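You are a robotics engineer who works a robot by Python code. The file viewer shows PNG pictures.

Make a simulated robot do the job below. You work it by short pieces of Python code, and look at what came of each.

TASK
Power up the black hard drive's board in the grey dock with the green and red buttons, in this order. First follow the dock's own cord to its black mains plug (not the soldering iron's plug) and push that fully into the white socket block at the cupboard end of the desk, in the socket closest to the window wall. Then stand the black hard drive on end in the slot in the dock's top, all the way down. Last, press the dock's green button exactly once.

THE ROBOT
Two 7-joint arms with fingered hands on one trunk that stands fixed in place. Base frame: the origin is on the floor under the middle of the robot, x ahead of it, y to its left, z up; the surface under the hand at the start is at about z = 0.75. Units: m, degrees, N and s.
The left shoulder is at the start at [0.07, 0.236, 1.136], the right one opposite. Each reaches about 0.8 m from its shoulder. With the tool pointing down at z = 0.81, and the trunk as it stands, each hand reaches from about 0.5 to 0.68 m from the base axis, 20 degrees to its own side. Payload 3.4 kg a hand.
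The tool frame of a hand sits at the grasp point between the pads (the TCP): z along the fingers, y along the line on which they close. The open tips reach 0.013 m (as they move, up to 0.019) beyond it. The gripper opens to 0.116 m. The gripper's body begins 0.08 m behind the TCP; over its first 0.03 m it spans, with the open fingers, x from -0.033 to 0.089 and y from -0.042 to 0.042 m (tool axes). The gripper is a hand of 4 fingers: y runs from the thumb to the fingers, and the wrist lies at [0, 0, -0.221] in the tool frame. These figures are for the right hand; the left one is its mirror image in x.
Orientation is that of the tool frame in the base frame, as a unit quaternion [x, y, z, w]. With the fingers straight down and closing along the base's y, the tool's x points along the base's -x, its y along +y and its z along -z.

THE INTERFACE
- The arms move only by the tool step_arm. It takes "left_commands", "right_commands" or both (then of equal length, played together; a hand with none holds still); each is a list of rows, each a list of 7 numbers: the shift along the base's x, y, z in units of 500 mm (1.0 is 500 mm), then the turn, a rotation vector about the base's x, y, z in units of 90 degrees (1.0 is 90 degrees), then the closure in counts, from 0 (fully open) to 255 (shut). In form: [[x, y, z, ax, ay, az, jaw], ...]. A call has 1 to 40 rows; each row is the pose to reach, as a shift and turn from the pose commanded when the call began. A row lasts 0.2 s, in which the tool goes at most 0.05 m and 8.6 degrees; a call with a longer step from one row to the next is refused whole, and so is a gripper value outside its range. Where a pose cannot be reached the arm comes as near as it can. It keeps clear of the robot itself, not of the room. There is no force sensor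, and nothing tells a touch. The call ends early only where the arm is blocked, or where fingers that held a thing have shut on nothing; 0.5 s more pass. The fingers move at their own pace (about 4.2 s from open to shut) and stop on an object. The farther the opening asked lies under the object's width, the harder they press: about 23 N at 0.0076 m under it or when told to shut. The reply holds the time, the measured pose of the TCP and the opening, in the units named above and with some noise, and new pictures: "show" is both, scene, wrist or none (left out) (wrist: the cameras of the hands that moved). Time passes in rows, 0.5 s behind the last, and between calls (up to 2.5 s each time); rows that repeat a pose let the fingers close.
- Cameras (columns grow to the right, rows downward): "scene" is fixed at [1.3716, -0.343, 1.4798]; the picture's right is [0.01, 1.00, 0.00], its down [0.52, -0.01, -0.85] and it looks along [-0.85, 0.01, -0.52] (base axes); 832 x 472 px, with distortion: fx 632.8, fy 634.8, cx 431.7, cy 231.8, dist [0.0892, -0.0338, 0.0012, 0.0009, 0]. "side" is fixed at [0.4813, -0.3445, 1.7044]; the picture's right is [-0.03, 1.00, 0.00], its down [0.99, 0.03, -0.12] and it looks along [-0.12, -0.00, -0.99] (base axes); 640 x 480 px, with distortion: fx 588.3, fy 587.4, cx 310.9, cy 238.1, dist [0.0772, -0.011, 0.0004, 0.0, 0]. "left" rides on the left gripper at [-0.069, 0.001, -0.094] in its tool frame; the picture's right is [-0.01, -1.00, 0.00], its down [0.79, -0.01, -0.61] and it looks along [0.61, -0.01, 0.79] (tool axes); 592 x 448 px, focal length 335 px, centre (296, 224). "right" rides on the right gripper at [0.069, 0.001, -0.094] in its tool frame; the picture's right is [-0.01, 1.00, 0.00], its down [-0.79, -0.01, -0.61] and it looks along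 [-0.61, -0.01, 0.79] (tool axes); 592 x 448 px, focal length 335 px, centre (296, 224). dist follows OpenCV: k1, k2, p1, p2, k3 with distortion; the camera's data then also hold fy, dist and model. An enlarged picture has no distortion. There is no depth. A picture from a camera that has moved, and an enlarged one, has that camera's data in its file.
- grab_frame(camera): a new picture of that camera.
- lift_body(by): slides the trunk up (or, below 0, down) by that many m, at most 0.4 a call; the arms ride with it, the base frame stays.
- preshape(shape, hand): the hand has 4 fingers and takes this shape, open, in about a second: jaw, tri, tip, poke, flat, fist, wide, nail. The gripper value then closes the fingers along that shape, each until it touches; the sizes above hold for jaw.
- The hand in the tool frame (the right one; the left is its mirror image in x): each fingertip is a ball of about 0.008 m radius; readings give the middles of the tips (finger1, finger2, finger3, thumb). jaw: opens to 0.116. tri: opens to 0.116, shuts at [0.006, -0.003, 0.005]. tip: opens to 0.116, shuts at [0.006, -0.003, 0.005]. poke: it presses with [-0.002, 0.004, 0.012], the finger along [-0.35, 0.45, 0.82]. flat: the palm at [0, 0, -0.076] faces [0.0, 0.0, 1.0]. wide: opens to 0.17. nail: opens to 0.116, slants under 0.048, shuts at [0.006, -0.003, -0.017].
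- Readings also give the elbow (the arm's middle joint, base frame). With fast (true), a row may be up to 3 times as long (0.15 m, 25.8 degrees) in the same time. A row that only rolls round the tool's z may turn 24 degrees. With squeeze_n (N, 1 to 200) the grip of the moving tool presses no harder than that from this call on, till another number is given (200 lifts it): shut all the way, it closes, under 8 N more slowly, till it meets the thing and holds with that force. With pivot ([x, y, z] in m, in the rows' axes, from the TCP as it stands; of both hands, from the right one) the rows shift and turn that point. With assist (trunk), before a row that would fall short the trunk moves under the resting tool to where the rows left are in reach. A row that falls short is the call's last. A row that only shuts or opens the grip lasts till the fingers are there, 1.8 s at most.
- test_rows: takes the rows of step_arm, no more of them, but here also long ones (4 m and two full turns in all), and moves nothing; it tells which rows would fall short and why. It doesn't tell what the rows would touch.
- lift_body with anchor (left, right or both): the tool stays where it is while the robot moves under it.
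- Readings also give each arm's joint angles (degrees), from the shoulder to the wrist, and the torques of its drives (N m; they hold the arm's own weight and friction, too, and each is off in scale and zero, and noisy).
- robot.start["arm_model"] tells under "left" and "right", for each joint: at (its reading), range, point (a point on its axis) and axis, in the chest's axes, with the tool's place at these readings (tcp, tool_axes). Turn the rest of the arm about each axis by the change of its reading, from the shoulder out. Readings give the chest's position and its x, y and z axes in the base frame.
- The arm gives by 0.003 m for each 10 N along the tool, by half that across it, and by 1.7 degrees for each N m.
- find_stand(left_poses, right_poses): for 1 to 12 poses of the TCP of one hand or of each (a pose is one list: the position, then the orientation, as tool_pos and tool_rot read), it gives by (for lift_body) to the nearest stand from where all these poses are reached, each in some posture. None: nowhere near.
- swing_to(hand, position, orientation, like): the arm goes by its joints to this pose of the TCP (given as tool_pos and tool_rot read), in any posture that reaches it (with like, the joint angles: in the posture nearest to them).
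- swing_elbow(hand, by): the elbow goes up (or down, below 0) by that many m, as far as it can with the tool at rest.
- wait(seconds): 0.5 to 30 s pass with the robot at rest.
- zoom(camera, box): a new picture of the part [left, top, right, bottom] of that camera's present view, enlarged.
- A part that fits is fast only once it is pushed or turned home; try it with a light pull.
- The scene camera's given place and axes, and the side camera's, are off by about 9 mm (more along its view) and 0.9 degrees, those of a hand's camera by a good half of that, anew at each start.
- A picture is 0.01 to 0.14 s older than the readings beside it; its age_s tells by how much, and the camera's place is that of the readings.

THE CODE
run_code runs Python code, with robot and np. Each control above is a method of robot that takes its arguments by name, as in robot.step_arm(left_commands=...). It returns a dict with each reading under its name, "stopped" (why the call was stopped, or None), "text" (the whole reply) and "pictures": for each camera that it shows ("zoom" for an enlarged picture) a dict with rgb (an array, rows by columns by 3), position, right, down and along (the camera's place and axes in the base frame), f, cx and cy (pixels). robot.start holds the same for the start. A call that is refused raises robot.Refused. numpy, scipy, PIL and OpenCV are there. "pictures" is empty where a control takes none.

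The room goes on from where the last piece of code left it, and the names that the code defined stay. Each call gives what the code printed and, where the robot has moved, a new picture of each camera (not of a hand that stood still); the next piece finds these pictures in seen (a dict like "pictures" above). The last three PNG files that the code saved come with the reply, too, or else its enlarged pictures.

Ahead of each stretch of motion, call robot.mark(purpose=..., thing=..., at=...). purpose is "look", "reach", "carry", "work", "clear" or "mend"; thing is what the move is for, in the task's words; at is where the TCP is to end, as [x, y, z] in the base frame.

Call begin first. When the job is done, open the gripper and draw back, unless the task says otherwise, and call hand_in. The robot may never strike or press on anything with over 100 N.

Request:
begin()

```text
The code runs in /workdir/runs/start0.
time_s: 0.0
left_tool_pos: [0.4342, -0.0594, 1.0273]
left_tool_rot: [0.0, 1.0, 0.0, -0.001]
left_gripper_width: 0.116
left_shape: jaw
left_fingertips: [[-0.0196, 0.0665, 0.0053], [0.0189, 0.0662, 0.0057], [0.0194, -0.0661, 0.0047], [-0.0183, -0.0663, 0.0045]]
left_joint angles: [89.0, 1.0, -68.2, 80.3, -95.0, 111.2, -11.9]
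left_joint torques: [12.28, 1.33, 5.72, 0.98, 0.11, -0.07, 0.14]
left_elbow: [0.3465, 0.2125, 1.1411]
right_tool_pos: [0.345, -0.44, 1.0139]
right_tool_rot: [0.0, 1.0, 0.0, 0.0]
right_gripper_width: 0.1159
right_shape: jaw
right_fingertips: [[0.0196, 0.0653, 0.0044], [-0.0189, 0.0659, 0.0048], [-0.0193, -0.0664, 0.0045], [0.0194, -0.0663, 0.0049]]
right_joint angles: [-23.0, 80.3, 47.4, 116.6, 92.4, -115.5, -68.7]
right_joint torques: [4.26, 6.39, 5.21, 0.54, -0.09, -0.09, -0.13]
right_elbow: [0.0757, -0.5132, 1.1019]
trunk travel left (down, up): [-0.643, 0.297]
chest position: [0.0022, -0.0025, 1.1361]
chest axes: [[1.0, -0.0004, -0.0023], [0.0004, 1.0, 0.0019], [0.0023, -0.0019, 1.0]]
at 0 s; pictures: scene, right, left, side
```

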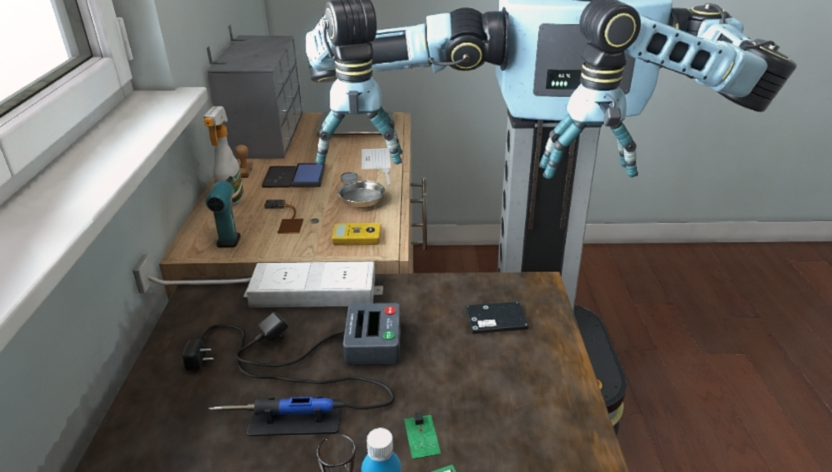

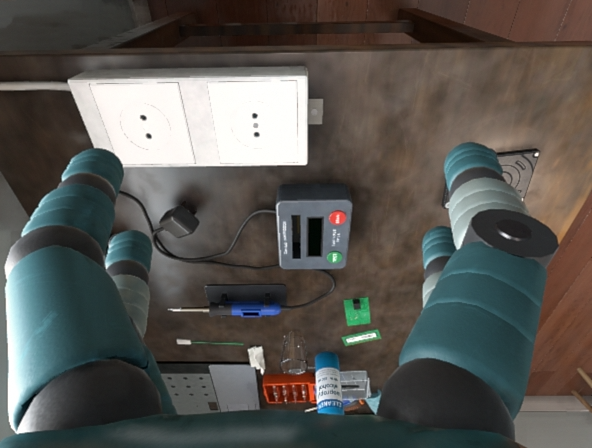

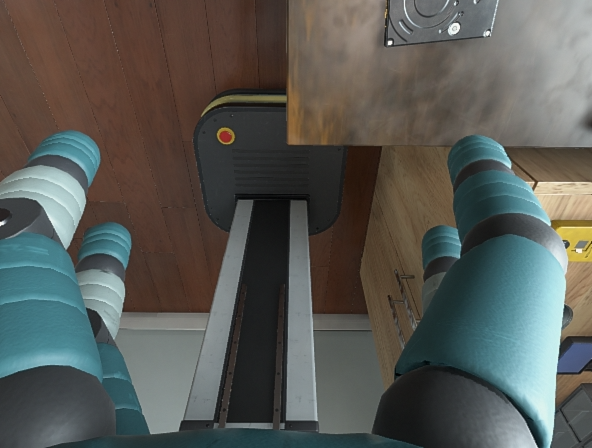

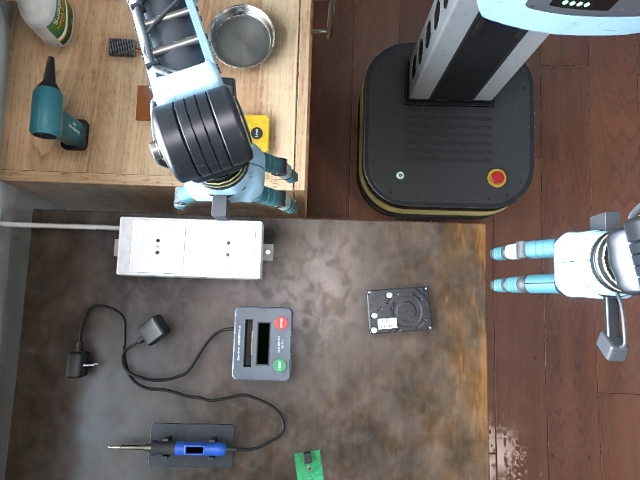

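```python
import numpy as np, cv2
from PIL import Image
print(robot.start.keys())
print(robot.start['arm_model'])
for k,p in robot.start['pictures'].items():
    print(k,{a:(b if a!='rgb' else b.shape) for a,b in p.items()})
z1=robot.zoom(camera='side',box=[40,270,260,435])
z2=robot.zoom(camera='scene',box=[160,270,420,420])
z3=robot.zoom(camera='right',box=[100,150,300,300])
print(z1['text'])
for z in (z1,z2,z3):
    p=z['pictures']['zoom'];print({a:(b if a!='rgb' else b.shape) for a,b in p.items()})
```

```text
dict_keys(['stopped', 'text', 'time_s', 'left_tool_pos', 'left_tool_rot', 'left_gripper_width', 'left_shape', 'left_fingertips', 'left_joint angles', 'left_joint torques', 'left_elbow', 'right_tool_pos', 'right_tool_rot', 'right_gripper_width', 'right_shape', 'right_fingertips', 'right_joint angles', 'right_joint torques', 'right_elbow', 'trunk travel left (down, up)', 'chest position', 'chest axes', 'pictures', 'arm_model'])
{'left': {'at': [89.0, 1.04, -68.24, 80.25, -94.95, 111.21, -11.86], 'range': [[-66.0, 170.0], [-23.0, 147.0], [-147.0, 147.0], [2.0, 144.0], [-164.0, 164.0], [-115.0, 115.0], [-172.0, 172.0]], 'point': [[0.0674, 0.1713, -0.0001], [0.0674, 0.2382, -0.0002], [0.1494, 0.2397, -0.0014], [0.3415, 0.2165, 0.0063], [0.3882, 0.133, 0.0394], [0.4277, -0.0551, 0.1146], [0.4279, -0.0552, 0.0596]], 'axis': [[0.0, -1.0, 0.0019], [0.0152, 0.0019, 0.9999], [-0.9997, -0.0181, 0.0152], [-0.0074, -0.3724, -0.928], [-0.1914, 0.9114, -0.3643], [0.9785, 0.2064, 0.0023], [-0.0029, 0.0022, 1.0]], 'slides': [False, False, False, False, False, False, False], 'tcp': [0.4283, -0.0555, -0.1068], 'tool_axes': [[-1.0, -0.0009, -0.0029], [-0.0009, 1.0, -0.0022], [0.0029, -0.0022, -1.0]]}, 'right': {'at': [-23.0, 80.26, 47.36, 116.58, 92.43, -115.45, -68.72], 'range': [[-66.0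, 170.0], [-23.0, 147.0], [-147.0, 147.0], [2.0, 144.0], [-164.0, 164.0], [-115.0, 115.0], [-172.0, 172.0]], 'point': [[0.0674, -0.1671, 0.0006], [0.0674, -0.234, 0.0007], [0.062, -0.3149, -0.012], [0.0754, -0.5072, -0.0299], [0.1669, -0.5019, 0.0133], [0.3401, -0.4337, 0.1022], [0.3403, -0.434, 0.0472]], 'axis': [[0.0, -1.0, 0.0019], [-0.9214, 0.0007, 0.3887], [-0.0658, -0.9859, -0.1541], [-0.4183, -0.113, 0.9012], [0.8396, 0.3305, 0.4311], [0.364, -0.9314, 0.0052], [0.0033, -0.0042, -1.0]], 'slides': [False, False, False, False, False, False, False], 'tcp': [0.3409, -0.4347, -0.1192], 'tool_axes': [[-1.0, -0.0011, -0.0033], [-0.0011, 1.0, -0.0042], [0.0033, -0.0042, -1.0]]}}
scene {'position': array([ 1.3716, -0.343 ,  1.4798]), 'right': array([0.013 , 0.9999, 0.    ]), 'down': array([ 0.519 , -0.0067, -0.8547]), 'along': array([-0.8547,  0.0111, -0.5191]), 'f': 632.8, 'cx': 431.7, 'cy': 231.8, 'fy': 634.8, 'dist': array([ 0.0892, -0.0338,  0.0012,  0.0009,  0.    ]), 'model': 'radial', 'age_s': 0.04, 'rgb': (472, 832, 3)}
right {'position': array([ 0.2756, -0.4397,  1.1091]), 'right': array([ 0.0085,  1.    , -0.001 ]), 'down': array([ 0.7955, -0.0061,  0.606 ]), 'along': array([ 0.606 , -0.0061, -0.7955]), 'f': 335.4, 'cx': 296.0, 'cy': 224.0, 'age_s': 0.046, 'rgb': (448, 592, 3)}
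left {'position': array([ 0.5034, -0.0602,  1.121 ]), 'right': array([ 0.0092, -1.    , -0.0023]), 'down': array([-0.7942, -0.0088,  0.6076]), 'along': array([-0.6076, -0.0038, -0.7943]), 'f': 335.4, 'cx': 296.0, 'cy': 224.0, 'age_s': 0.031, 'rgb': (448, 592, 3)}
side {'position': array([ 0.4813, -0.3445,  1.7044]), 'right': array([-0.03  ,  0.9995,  0.    ]), 'down': array([ 0.9919,  0.0298, -0.1235]), 'along': array([-0.1235, -0.0037, -0.9923]), 'f': 588.3, 'cx': 310.9, 'cy': 238.1, 'fy': 587.4, 'dist': array([ 0.0772, -0.011 ,  0.0004,  0.    ,  0.    ]), 'model': 'radial', 'age_s': 0.05, 'rgb': (480, 640, 3)}
2.93 times; it has an f, cx and cy of its own
{'position': array([ 0.4813, -0.3445,  1.7044]), 'right': array([-0.03  ,  0.9995,  0.    ]), 'down': array([ 0.9919,  0.0298, -0.1235]), 'along': array([-0.1235, -0.0037, -0.9923]), 'f': 1722.5, 'cx': 784.1, 'cy': -92.0, 'age_s': 0.05, 'rgb': (480, 640, 3)}
{'position': array([ 1.3716, -0.343 ,  1.4798]), 'right': array([0.013 , 0.9999, 0.    ]), 'down': array([ 0.519 , -0.0067, -0.8547]), 'along': array([-0.8547,  0.0111, -0.5191]), 'f': 2016.0, 'cx': 861.3, 'cy': -119.2, 'age_s': 0.04, 'rgb': (474, 832, 3)}
{'position': array([ 0.2756, -0.4397,  1.1091]), 'right': array([ 0.0085,  1.    , -0.001 ]), 'down': array([ 0.7955, -0.0061,  0.606 ]), 'along': array([ 0.606 , -0.0061, -0.7955]), 'f': 992.7, 'cx': 580.2, 'cy': 221.0, 'age_s': 0.046, 'rgb': (448, 592, 3)}
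at 0 s; pictures: 002_zoom.png, 003_zoom.png, 004_zoom.png
```

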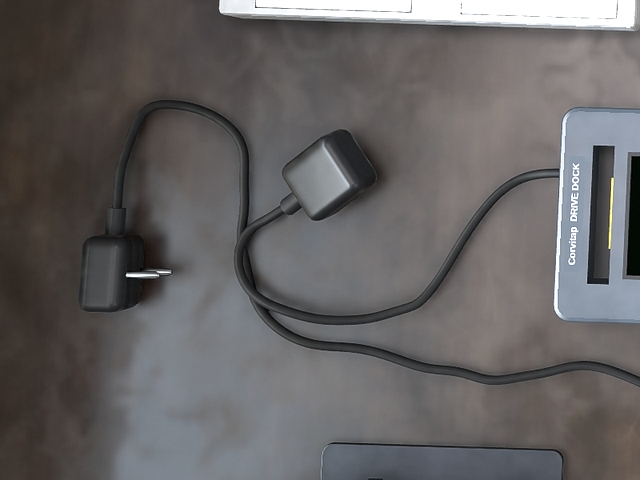

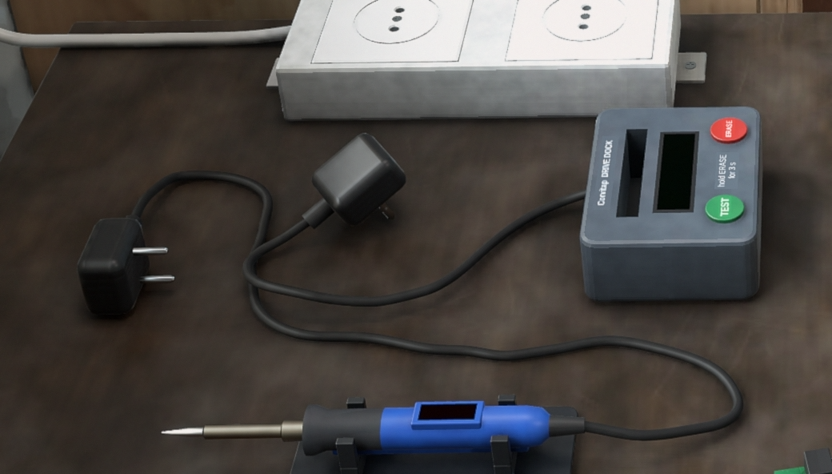

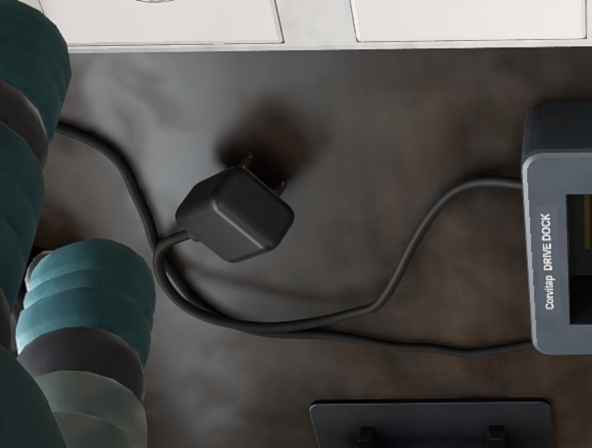

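```python
z4=robot.zoom(camera='side',box=[95,305,195,385])
z5=robot.zoom(camera='scene',box=[205,305,335,385])
z6=robot.zoom(camera='right',box=[135,195,225,265])
```

```text
at 0 s; pictures: 005_zoom.png, 006_zoom.png, 007_zoom.png
```

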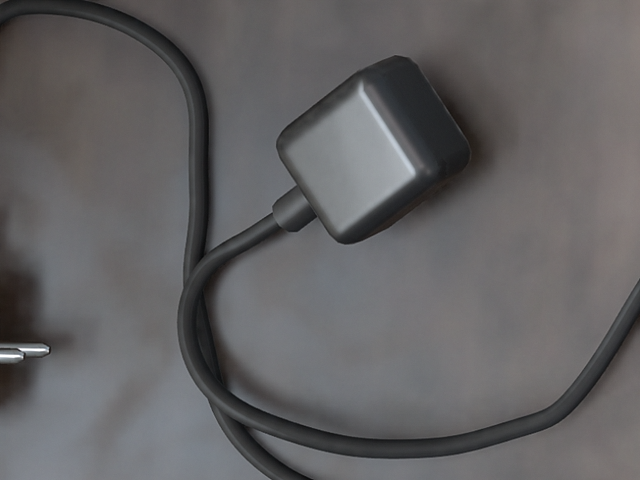

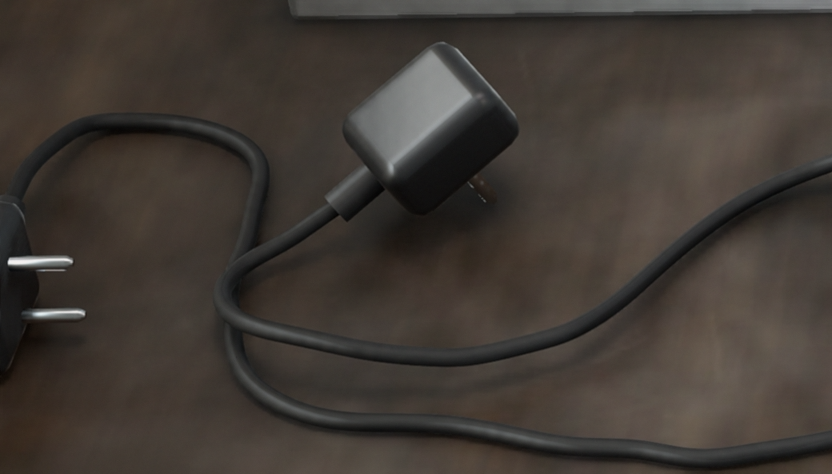

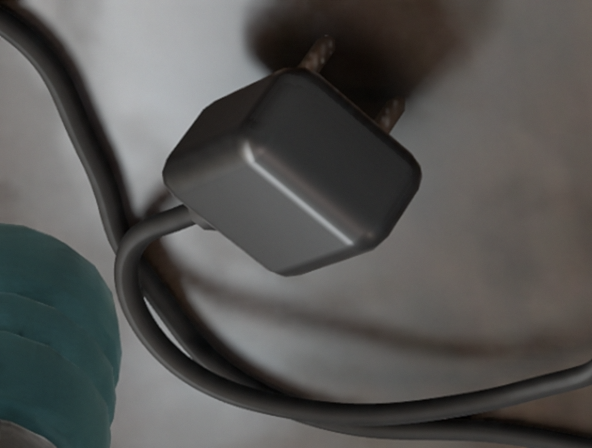

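```python
P={}
for n,z in zip(['side_c','scene_c','right_c','side_p','scene_p','right_p'],[z1,z2,z3,z4,z5,z6]): P[n]=z['pictures']['zoom']
def Z(name,cam,box):
    P[name]=robot.zoom(camera=cam,box=box)['pictures']['zoom']; return P[name]
Z('side_s','side',[105,190,285,310]);Z('scene_s','scene',[235,240,395,330]);Z('right_s','right',[60,20,330,222])
```

```text
at 0 s; pictures: 008_zoom.png, 009_zoom.png, 010_zoom.png
```

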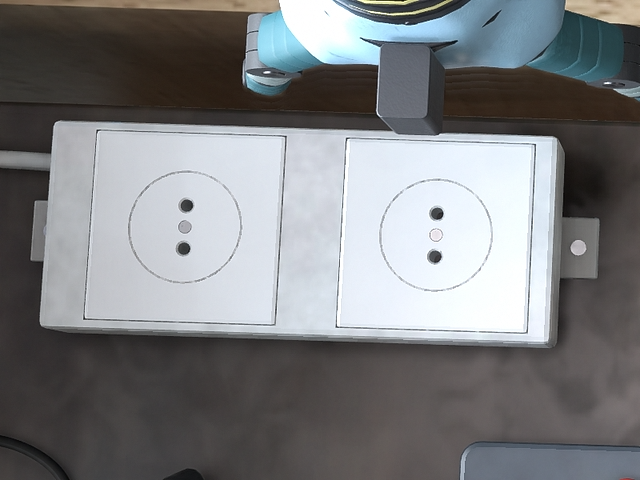

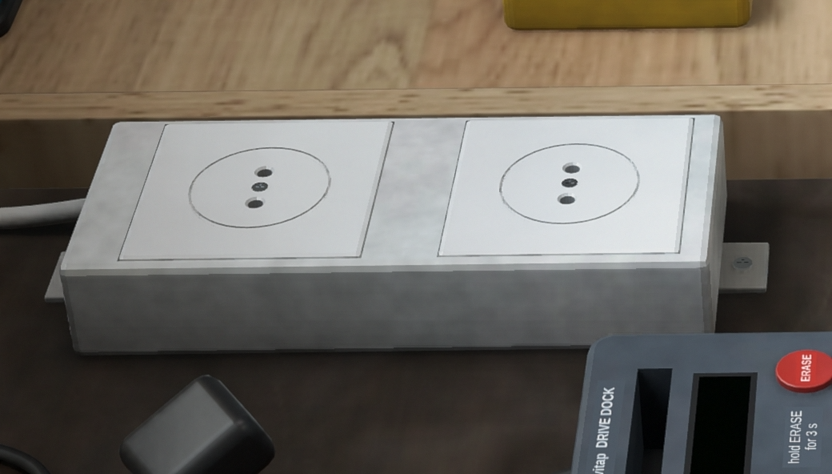

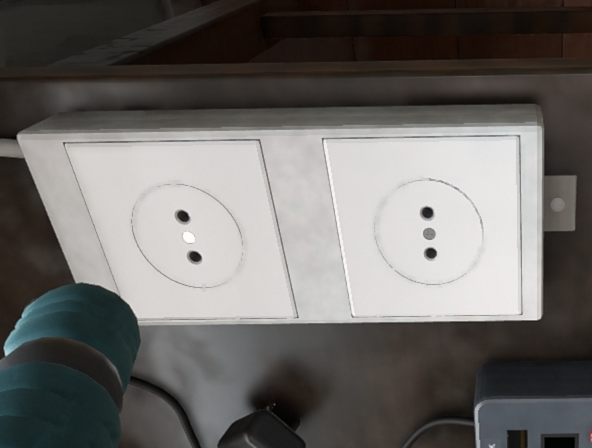

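```python
Z('side_d','side',[205,298,325,388]);Z('scene_d','scene',[305,295,445,375]);Z('right_d','right',[250,175,383,275])
```

```text
at 0 s; pictures: 011_zoom.png, 012_zoom.png, 013_zoom.png
```

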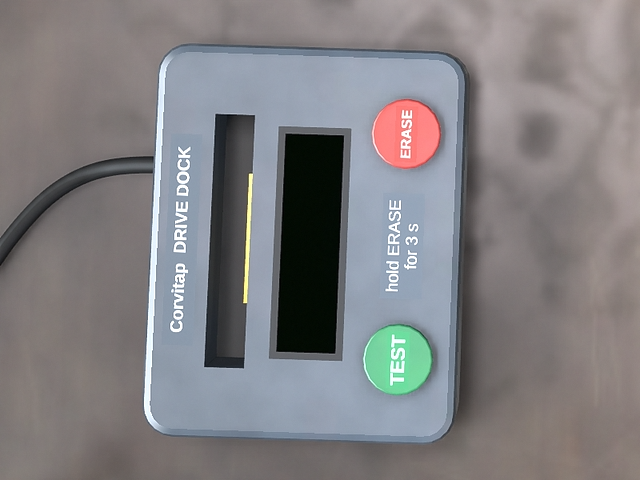

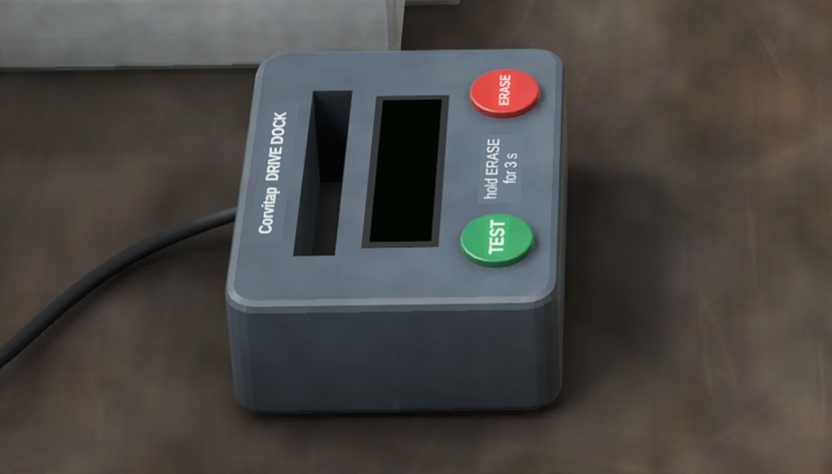

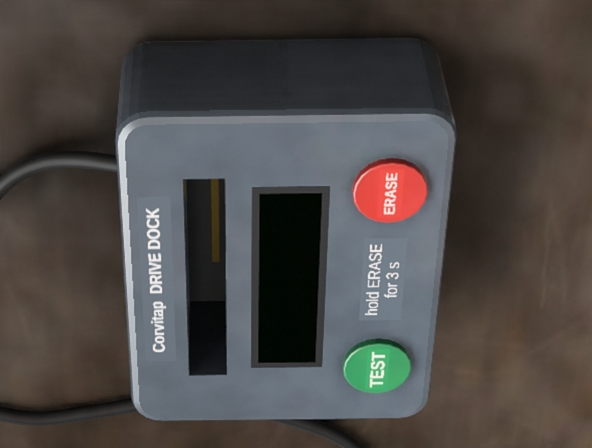

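```python
Z('side_h','side',[350,273,450,348]);Z('scene_h','scene',[437,283,557,351]);Z('left_h','left',[370,0,510,105])
```

```text
at 0 s; pictures: 014_zoom.png, 015_zoom.png, 016_zoom.png
```

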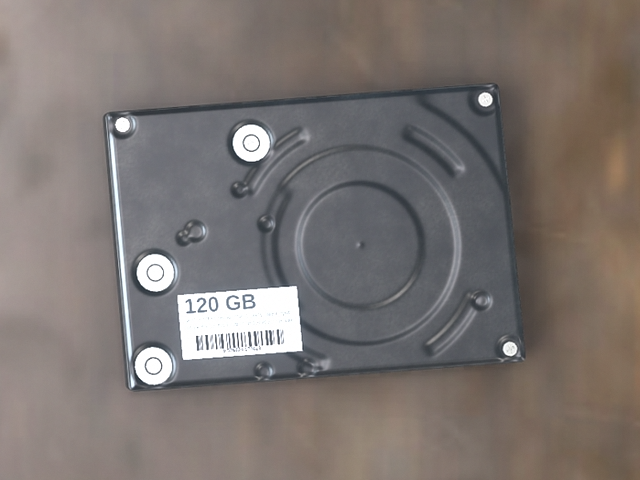

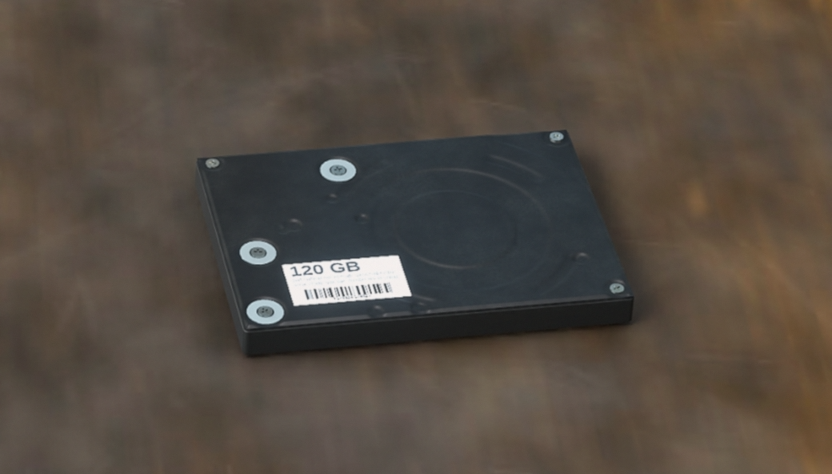

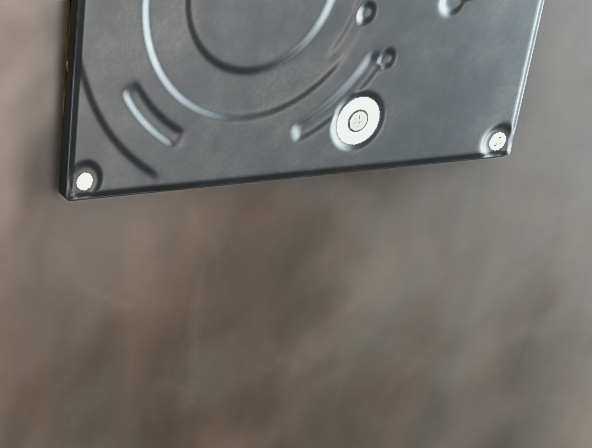

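```python
Z('left_h2','left',[366,0,436,53]);Z('right_h','right',[470,135,570,210]);Z('side_h2','side',[395,280,470,338])
```

```text
at 0 s; pictures: 017_zoom.png, 018_zoom.png, 019_zoom.png
```

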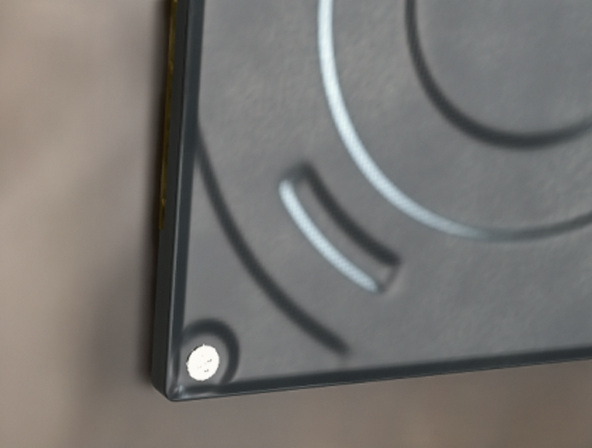

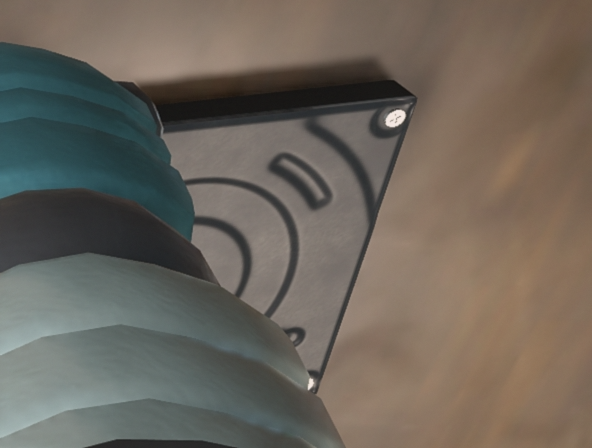

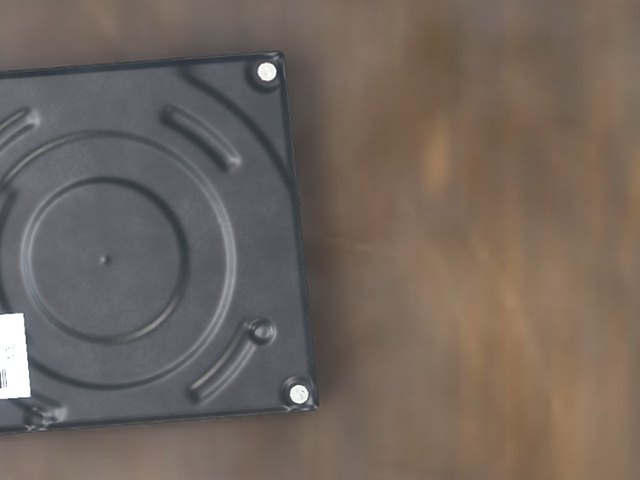

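```python
from scipy.spatial.transform import Rotation as Rot
from scipy.optimize import least_squares
np.set_printoptions(precision=4,suppress=True,linewidth=150)
for k,p in robot.start['pictures'].items(): P[k+'_0']=p
CAMS=['side','scene','right','left']
D={c:np.zeros(6) for c in CAMS}
def camof(n): return n.split('_')[0]
def pose(n,d=None):
    p=P[n]; d=D[camof(n)] if d is None else d
    R=np.stack([p['right'],p['down'],p['along']],1)
    u,s,vt=np.linalg.svd(R);R=u@vt
    return np.array(p['position'])+R@d[:3], R@Rot.from_rotvec(d[3:]).as_matrix()
def proj(n,X,d=None):
    p=P[n];c,R=pose(n,d);X=np.atleast_2d(X);q=(X-c)@R
    x=q[:,0]/q[:,2];y=q[:,1]/q[:,2]
    if 'dist' in p:
        k1,k2,p1,p2,k3=p['dist'];r2=x*x+y*y;f=1+k1*r2+k2*r2**2+k3*r2**3
        x,y=x*f+2*p1*x*y+p2*(r2+2*x*x),y*f+p1*(r2+2*y*y)+2*p2*x*y
    return np.stack([p['f']*x+p['cx'],p.get('fy',p['f'])*y+p['cy']],1)
def ray(n,uv):
    p=P[n];c,R=pose(n)
    K=np.array([[p['f'],0,p['cx']],[0,p.get('fy',p['f']),p['cy']],[0,0,1]])
    xy=cv2.undistortPoints(np.array([[uv]],float),K,np.array(p.get('dist',np.zeros(5)),float))[0,0]
    v=R@np.array([*xy,1]);return c,v/np.linalg.norm(v)
def onz(n,uv,z):
    c,v=ray(n,uv);return c+v*(z-c[2])/v[2]
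def tri(*obs):
    A=np.zeros((3,3));b=np.zeros(3)
    for n,uv in obs:
        c,v=ray(n,uv);M=np.eye(3)-np.outer(v,v);A+=M;b+=M@c
    X=np.linalg.solve(A,b);return X,[np.round(proj(n,X)[0]-uv,1) for n,uv in obs]
OBS={
'side_s':dict(A1=(186.5,205.5),A2=(183,248.5),A0=(185,227),B1=(436.5,213.5),B2=(434.5,256.5),B0=(436,235),a1=(97,130),a2=(286,136),a3=(275,325),a4=(84,319),b1=(346,138),b2=(535,143),b3=(527,332),b4=(337,327),tab=(578,247)),
'scene_s':dict(A1=(263.5,172),A0=(260,187),A2=(254.5,203),B1=(571,168),B0=(569.5,183),B2=(567,199),a1=(165,125),a2=(394,121),a3=(361,257),a4=(119,261),b1=(467,121),b2=(694,118),b3=(680,253),b4=(438,256),tab=(743,263)),
'right_s':dict(A1=(182.5,216),A0=(189,238),A2=(194.5,257),B1=(427,212.5),B0=(429,233.5),B2=(430.5,253),a1=(63,142),a2=(260,139),a3=(298,318),b1=(322,138),b2=(521,136),b3=(523,315),b4=(352,317),tab=(558,205)),
'side_d':dict(t1=(216,114),t2=(255,115),t3=(244,368),t4=(204,367),d1=(279,126),d2=(352,128),d3=(342,361),d4=(269,358),red=(406,133),green=(397.5,359)),
'scene_d':dict(t1=(314,91),t2=(352,91),t3=(335,255),t4=(293,256),d1=(376,96),d2=(449,95),d3=(438,246),d4=(361,248),red=(505,91),green=(497,238)),
'right_d':dict(t1=(183,179),t2=(225,179),t3=(227,375),t4=(189,375),d1=(252,187),d2=(330,186),d3=(323,367),d4=(251,367),red=(391,193),green=(378,369)),
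'side_h':dict(s1=(122,124),s2=(485,100),s3=(510,349),w1=(251,143),w2=(154.5,272.5),w3=(152.5,366)),
'scene_h':dict(s1=(212,163),s2=(556,136.5),s3=(617,288),w1=(338,170),w2=(257.5,252),w3=(265,311.5)),
'left_h':dict(s2=(85,181),s1=(498,141),w1=(358,121)),
'right_h':dict(s2=(396,118))}
KNOWN=[]  # (pic, X, uv, sigma)
PLANES=[['a1','a2','a3','a4','b1','b2','b3','b4'],['A1','A2','B1','B2'],['t1','t2','t3','t4'],['d1','d2','d3','d4'],['s1','s2','s3'],['w1','w2','w3'],['red','green']]
L={}
def BA(verbose=True):
    global L
    names=sorted({k for o in OBS.values() for k in o})
    names=[k for k in names if sum(k in o for o in OBS.values())>1]
    X0=[tri(*[(n,np.array(o[k])) for n,o in OBS.items() if k in o])[0] for k in names]
    idx={k:i for i,k in enumerate(names)}
    def res(x,split=False):
        d={c:x[6*i:6*i+6] for i,c in enumerate(CAMS)};X=x[24:].reshape(-1,3);r=[];per={}
        for n,o in OBS.items():
            ks=[k for k in o if k in idx]
            e=(proj(n,X[[idx[k] for k in ks]],d[camof(n)])-np.array([o[k] for k in ks]));per[n]=e
            r+=list(e.ravel()/0.8)
        for n,Xk,uv,s in KNOWN:
            e=(proj(n,Xk,d[camof(n)])[0]-uv);r+=list(e/s);per.setdefault('K'+n,[]).append(e)
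        for c in CAMS:
            k=1 if c in('side','scene') else .55
            r+=list(d[c][:3]/(np.array([.006,.006,.01])*k))+list(d[c][3:]/(np.radians(.6)*k))
        for pl in PLANES:
            zz=X[[idx[k] for k in pl if k in idx],2];r+=list((zz-zz.mean())/.0002)
        return per if split else np.array(r)
    s=least_squares(res,np.r_[np.concatenate([D[c] for c in CAMS]),np.ravel(X0)],x_scale=.001,loss='soft_l1',f_scale=2)
    for i,c in enumerate(CAMS): D[c]=s.x[6*i:6*i+6]
    sd=np.sqrt(np.diag(np.linalg.inv(s.jac.T@s.jac)))[24:].reshape(-1,3)
    L={k:s.x[24:].reshape(-1,3)[i] for k,i in idx.items()}
    if verbose:
        for c in CAMS: print(c,D[c][:3]*1000,np.degrees(D[c][3:]))
        for n,e in res(s.x,True).items(): print(n,'rms',np.sqrt(np.mean(np.square(e))).round(2))
        for k in names: print(k,L[k],sd[idx[k]]*1000)
BA()
Z('scene_fr','scene',[290,95,430,175]);Z('scene_fl','scene',[520,110,660,190]);Z('side_fl','side',[480,230,580,305])
```

```text
side [ -4.7365   3.6326 -10.6813] [-0.2408  0.3072 -0.2743]
scene [ 7.4286  5.8031 -0.4384] [-0.1292  0.419   0.2512]
right [ 3.883  -1.7348 -6.257 ] [-0.1034 -0.1211  0.2255]
left [ 4.9789 -0.3413 -0.4089] [ 0.0162  0.2888 -0.072 ]
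side_s rms 0.4
scene_s rms 0.26
right_s rms 0.35
side_d rms 0.35
scene_d rms 0.27
right_d rms 0.31
side_h rms 0.17
scene_h rms 0.13
left_h rms 0.18
right_h rms 0.29
A0 [ 0.3963 -0.5885  0.7857] [3.0137 3.6254 4.0247]
A1 [ 0.3865 -0.5888  0.7852] [3.0293 3.635  4.0158]
A2 [ 0.4057 -0.5888  0.7852] [3.0026 3.6248 4.0147]
B0 [ 0.3958 -0.4779  0.7854] [2.9015 3.1682 4.0182]
B1 [ 0.3862 -0.4782  0.7852] [2.9156 3.1723 4.0137]
B2 [ 0.4053 -0.478   0.7852] [2.8885 3.1632 4.0127]
a1 [ 0.3542 -0.6308  0.7845] [3.1443 3.8679 4.0205]
a2 [ 0.3539 -0.5466  0.7846] [3.0412 3.4581 4.0192]
a3 [ 0.438  -0.5464  0.7846] [2.9258 3.4174 4.0148]
a4 [ 0.4382 -0.6302  0.7846] [3.0364 3.8201 4.018 ]
b1 [ 0.3539 -0.5199  0.7846] [3.0144 3.3456 4.0189]
b2 [ 0.3538 -0.4358  0.7846] [2.9524 3.0644 4.0172]
b3 [ 0.4376 -0.4355  0.7846] [2.8314 3.0229 4.0133]
b4 [ 0.4379 -0.5196  0.7846] [2.8976 3.3055 4.0143]
d1 [ 0.5085 -0.4262  0.7875] [2.8332 2.9809 3.9855]
d2 [ 0.5084 -0.4051  0.7875] [2.8213 2.932  3.9855]
d3 [ 0.575  -0.4049  0.7875] [2.9314 2.9401 3.9877]
d4 [ 0.5749 -0.4261  0.7874] [2.9429 2.9892 3.9878]
green [ 0.5739 -0.3887  0.7895] [2.9198 2.907  3.9788]
red [ 0.5094 -0.3889  0.7895] [2.8133 2.8981 3.9766]
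s1 [ 0.4563 -0.2503  0.7542] [2.8203 2.8683 4.1719]
s2 [ 0.4469 -0.1581  0.7541] [2.8332 3.0291 4.1784]
s3 [ 0.5094 -0.1511  0.7542] [2.8639 3.0466 4.1776]
t1 [ 0.5056 -0.4446  0.7874] [2.8425 3.0306 3.9861]
t2 [ 0.5057 -0.4334  0.7874] [2.8356 2.9997 3.9861]
t3 [ 0.5779 -0.4332  0.7874] [2.9544 3.0076 3.9881]
t4 [ 0.578  -0.4446  0.7874] [2.9621 3.0389 3.9881]
tab [ 0.3958 -0.4174  0.7488] [2.8977 3.0138 4.2097]
w1 [ 0.4598 -0.2174  0.7542] [2.8213 2.9016 4.167 ]
w2 [ 0.4933 -0.2412  0.7542] [2.823  2.867  4.1683]
w3 [ 0.5167 -0.2412  0.7542] [2.8404 2.8661 4.1672]
at 0 s; pictures: 020_zoom.png, 021_zoom.png, 022_zoom.png
```

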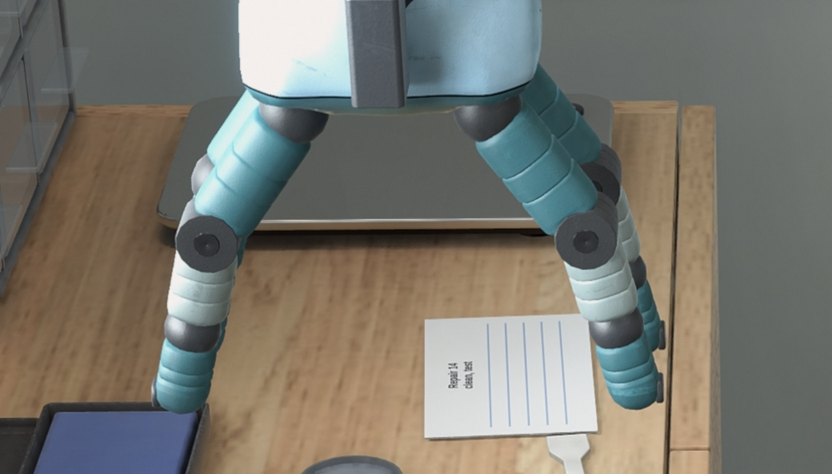

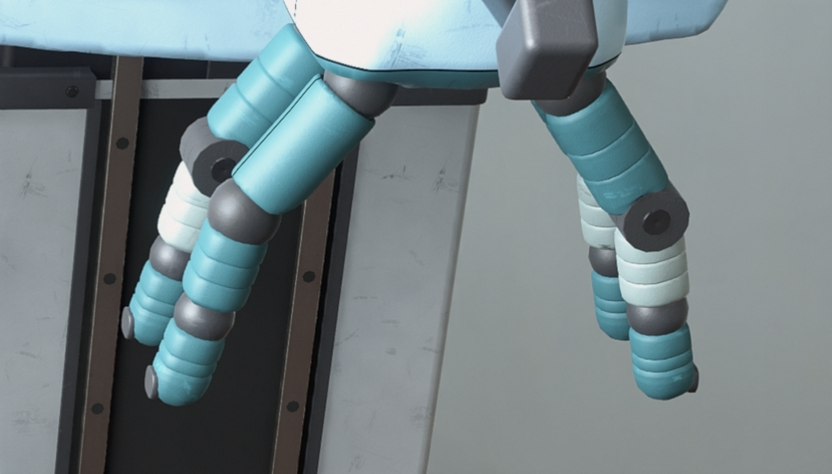

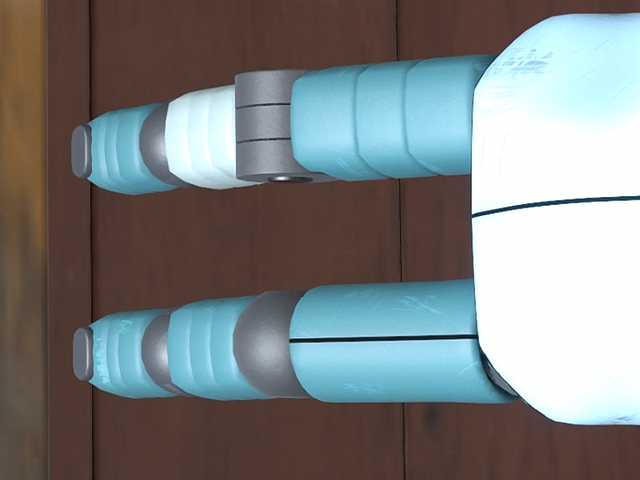

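```python
S=robot.start
def tipsW(r,h):
    R=Rot.from_quat(r[h+'_tool_rot']);return np.array(r[h+'_tool_pos'])+R.apply(np.array(r[h+'_fingertips']))
def sphere_outline(n,X,rad):
    c,R=pose(n);v=X-c;d=np.linalg.norm(v);v/=d
    a=np.cross(v,[0.3,0.5,0.8]);a/=np.linalg.norm(a);b=np.cross(v,a)
    t=np.linspace(0,2*np.pi,60);rr=rad*d/np.sqrt(d*d-rad*rad)
    return proj(n,X+rr*(np.outer(np.cos(t),a)+np.outer(np.sin(t),b)))
def draw(n,polys,fn,scale=2,crop=None,gamma=1):
    im=P[n]['rgb']
    if gamma!=1: im=(255*(im/255.)**gamma).astype(np.uint8)
    o=np.zeros(2)
    if crop: im=im[crop[1]:crop[3],crop[0]:crop[2]];o=np.array(crop[:2])
    im=cv2.resize(im,None,fx=scale,fy=scale,interpolation=cv2.INTER_CUBIC).copy()
    for pl in polys:
        q=(((np.array(pl)-o+.5)*scale-.5)*16).round().astype(np.int32)
        if len(q)==1: cv2.circle(im,tuple(int(a) for a in q[0]),40,(255,0,0),1,cv2.LINE_AA,4)
        else: cv2.polylines(im,[q],False,(255,0,0),1,cv2.LINE_AA,4)
    Image.fromarray(im).save(fn)
draw('scene_fr',[sphere_outline('scene_fr',X,.008) for X in tipsW(S,'right')],'a.png',1.5)
draw('scene_fl',[sphere_outline('scene_fl',X,.008) for X in tipsW(S,'left')],'b.png',1.5)
draw('right_0',[sphere_outline('right_0',X,.008) for X in tipsW(S,'right')],'c.png')
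```

```text
at 0 s; pictures: a.png, b.png, c.png
```

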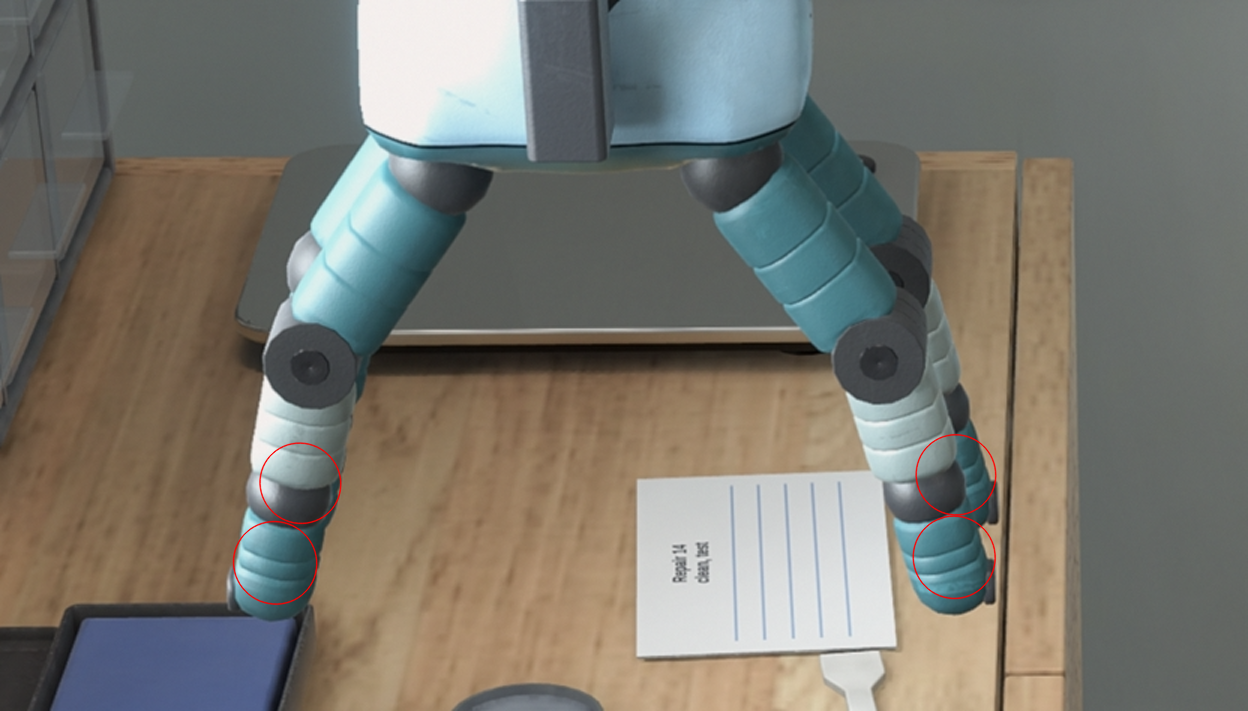

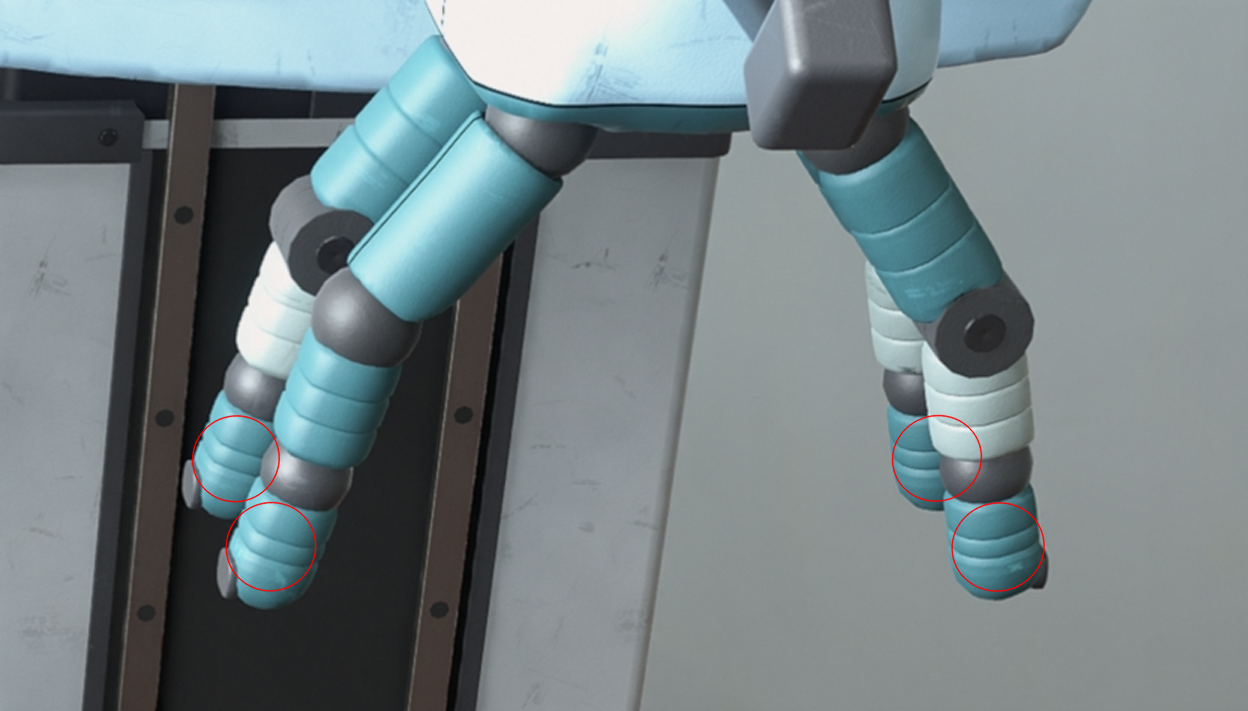

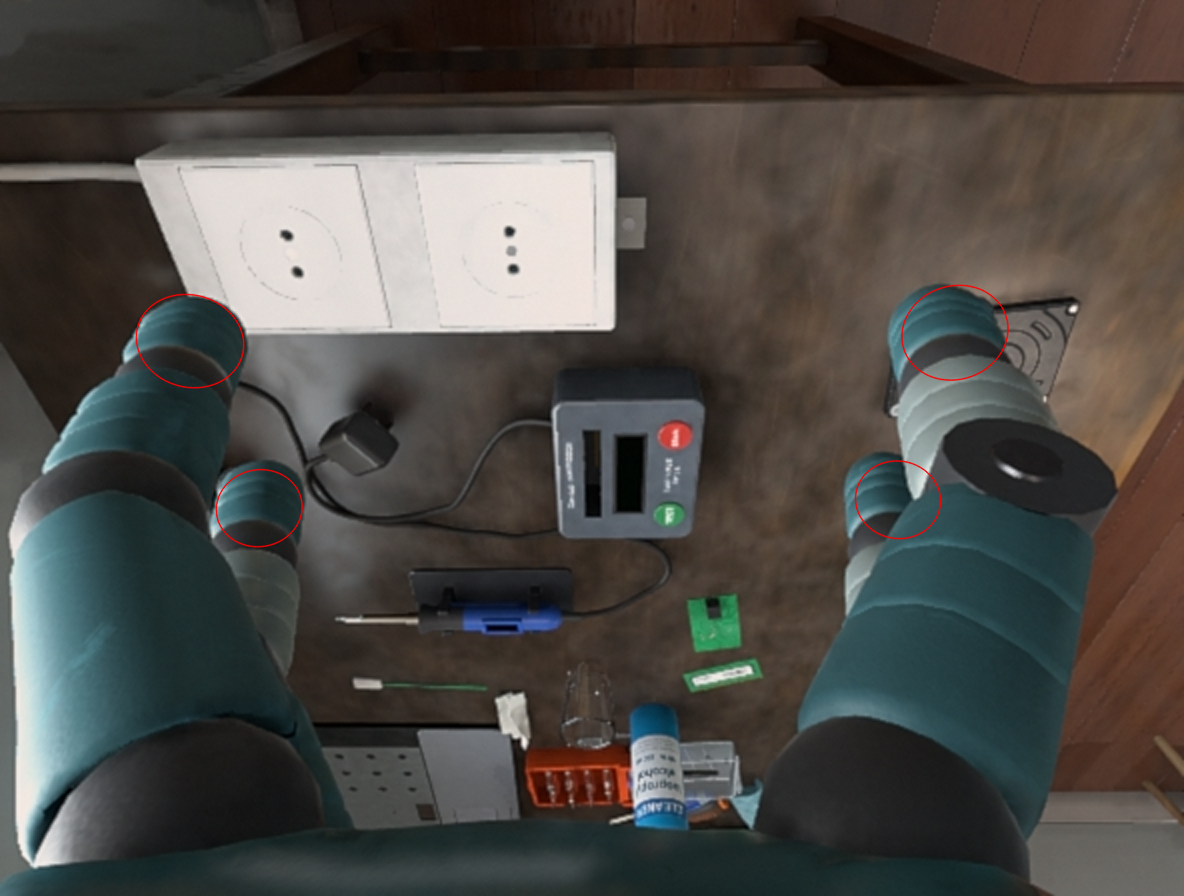

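```python
NOM={'right':np.array([[.019,.066,.005],[-.019,.066,.005],[-.019,-.066,.005],[.019,-.066,.005]])}
NOM['left']=NOM['right']*[-1,1,1]
def tipsN(r,h): return np.array(r[h+'_tool_pos'])+Rot.from_quat(r[h+'_tool_rot']).apply(NOM[h])
tr=tipsN(S,'right');tl=tipsN(S,'left')
KNOWN[:]=[('scene_fr',tr[2],(183.5,386),2),('scene_fr',tr[1],(634,382),2),
('scene_fl',tl[2],(157.3,316),2),('scene_fl',tl[3],(182.7,376.5),2),('scene_fl',tl[0],(665,371),2),('scene_fl',tl[1],(625,312),2),
('side_fl',tl[2],(126,150),4),('side_fl',tl[3],(128,354),4)]
pr=proj('right_0',tipsW(S,'right'))
for i,o in zip([0,1,2,3],[(-6,0),(-5,-4),(.5,-4.5),(0,0)]): KNOWN.append(('right_0',tr[i],pr[i]+o,2.5))
for n,X,uv,s in KNOWN: print(n,proj(n,X)[0]-uv)
BA()
Z('side_p2','side',[112,300,192,360]);Z('scene_p2','scene',[220,298,324,357]);Z('right_p2','right',[142,192,216,248])
for i,n in enumerate(['side_p2','scene_p2','right_p2']): draw(n,[],f'p{i}.png',1.5,gamma=.6)
```

```text
scene_fr [  1.1124 -10.1362]
scene_fr [  1.9998 -10.1973]
scene_fl [-0.0754 -9.0404]
scene_fl [-1.2275 -9.7266]
scene_fl [-2.4384 -8.7745]
scene_fl [-1.3124 -9.3127]
side_fl [7.3833 9.2296]
side_fl [ 6.0744 12.2932]
right_0 [6.7502 0.7209]
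right_0 [5.0053 3.8563]
right_0 [0.7001 3.1482]
right_0 [1.423  0.8747]
side [ -3.5357   9.1206 -11.6643] [ 0.1338  0.2768 -0.1017]
scene [5.697  3.3869 2.1649] [-0.0979  0.5242  0.3034]
right [ 5.282  -0.7283 -8.5889] [-0.1766 -0.2393  0.3222]
left [ 5.3754  0.8206 -2.0002] [-0.0271  0.2948  0.04  ]
side_s rms 0.39
scene_s rms 0.25
right_s rms 0.37
side_d rms 0.34
scene_d rms 0.27
right_d rms 0.29
side_h rms 0.25
scene_h rms 0.15
left_h rms 0.17
right_h rms 0.41
Kscene_fr rms 1.02
Kscene_fl rms 0.47
Kside_fl rms 2.02
Kright_0 rms 1.13
A0 [ 0.3954 -0.5872  0.7893] [0.8203 0.6127 0.7159]
A1 [ 0.3855 -0.5875  0.7888] [0.8203 0.6227 0.6521]
A2 [ 0.4047 -0.5875  0.7889] [0.8142 0.61   0.6506]
B0 [ 0.3952 -0.4769  0.789 ] [0.7124 0.4863 0.6753]
B1 [ 0.3856 -0.4772  0.7888] [0.7161 0.4884 0.6407]
B2 [ 0.4046 -0.477   0.7888] [0.7106 0.4816 0.6391]
a1 [ 0.3533 -0.6292  0.7882] [0.8855 0.7092 0.6533]
a2 [ 0.3532 -0.5453  0.7883] [0.7847 0.5902 0.6457]
a3 [ 0.437  -0.5453  0.7883] [0.763  0.5502 0.6393]
a4 [ 0.4371 -0.6289  0.7882] [0.8741 0.6616 0.6526]
b1 [ 0.3533 -0.5187  0.7882] [0.7602 0.5558 0.6432]
b2 [ 0.3534 -0.4349  0.7883] [0.7226 0.4792 0.6352]
b3 [ 0.4369 -0.4348  0.7883] [0.6866 0.4431 0.6286]
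b4 [ 0.437  -0.5186  0.7883] [0.7365 0.5224 0.6359]
d1 [ 0.5077 -0.4257  0.7912] [0.6513 0.4435 0.6234]
d2 [ 0.5076 -0.4046  0.7912] [0.643  0.4329 0.6212]
d3 [ 0.574  -0.4046  0.7912] [0.6637 0.5104 0.6459]
d4 [ 0.5739 -0.4257  0.7911] [0.6713 0.5203 0.6477]
green [ 0.573  -0.3885  0.7932] [0.6584 0.5003 0.644 ]
red [ 0.5086 -0.3884  0.7932] [0.6367 0.4213 0.6207]
s1 [ 0.456  -0.2503  0.7581] [0.7821 0.3642 0.6787]
s2 [ 0.4468 -0.1584  0.7581] [0.8355 0.3831 0.6649]
s3 [ 0.5092 -0.1516  0.7581] [0.8477 0.4263 0.6862]
t1 [ 0.5048 -0.444   0.7911] [0.6601 0.4553 0.6281]
t2 [ 0.5049 -0.4328  0.7911] [0.6548 0.4466 0.6273]
t3 [ 0.5769 -0.4327  0.7911] [0.676  0.5281 0.6525]
t4 [ 0.5769 -0.4442  0.7911] [0.6825 0.5342 0.6535]
tab [ 0.3953 -0.4166  0.7527] [0.7575 0.4643 0.7381]
w1 [ 0.4596 -0.2175  0.7581] [0.7978 0.3623 0.6777]
w2 [ 0.4929 -0.2413  0.7581] [0.7719 0.3885 0.6822]
w3 [ 0.5162 -0.2414  0.7581] [0.7634 0.4097 0.6821]
at 0 s; pictures: p0.png, p1.png, p2.png
```

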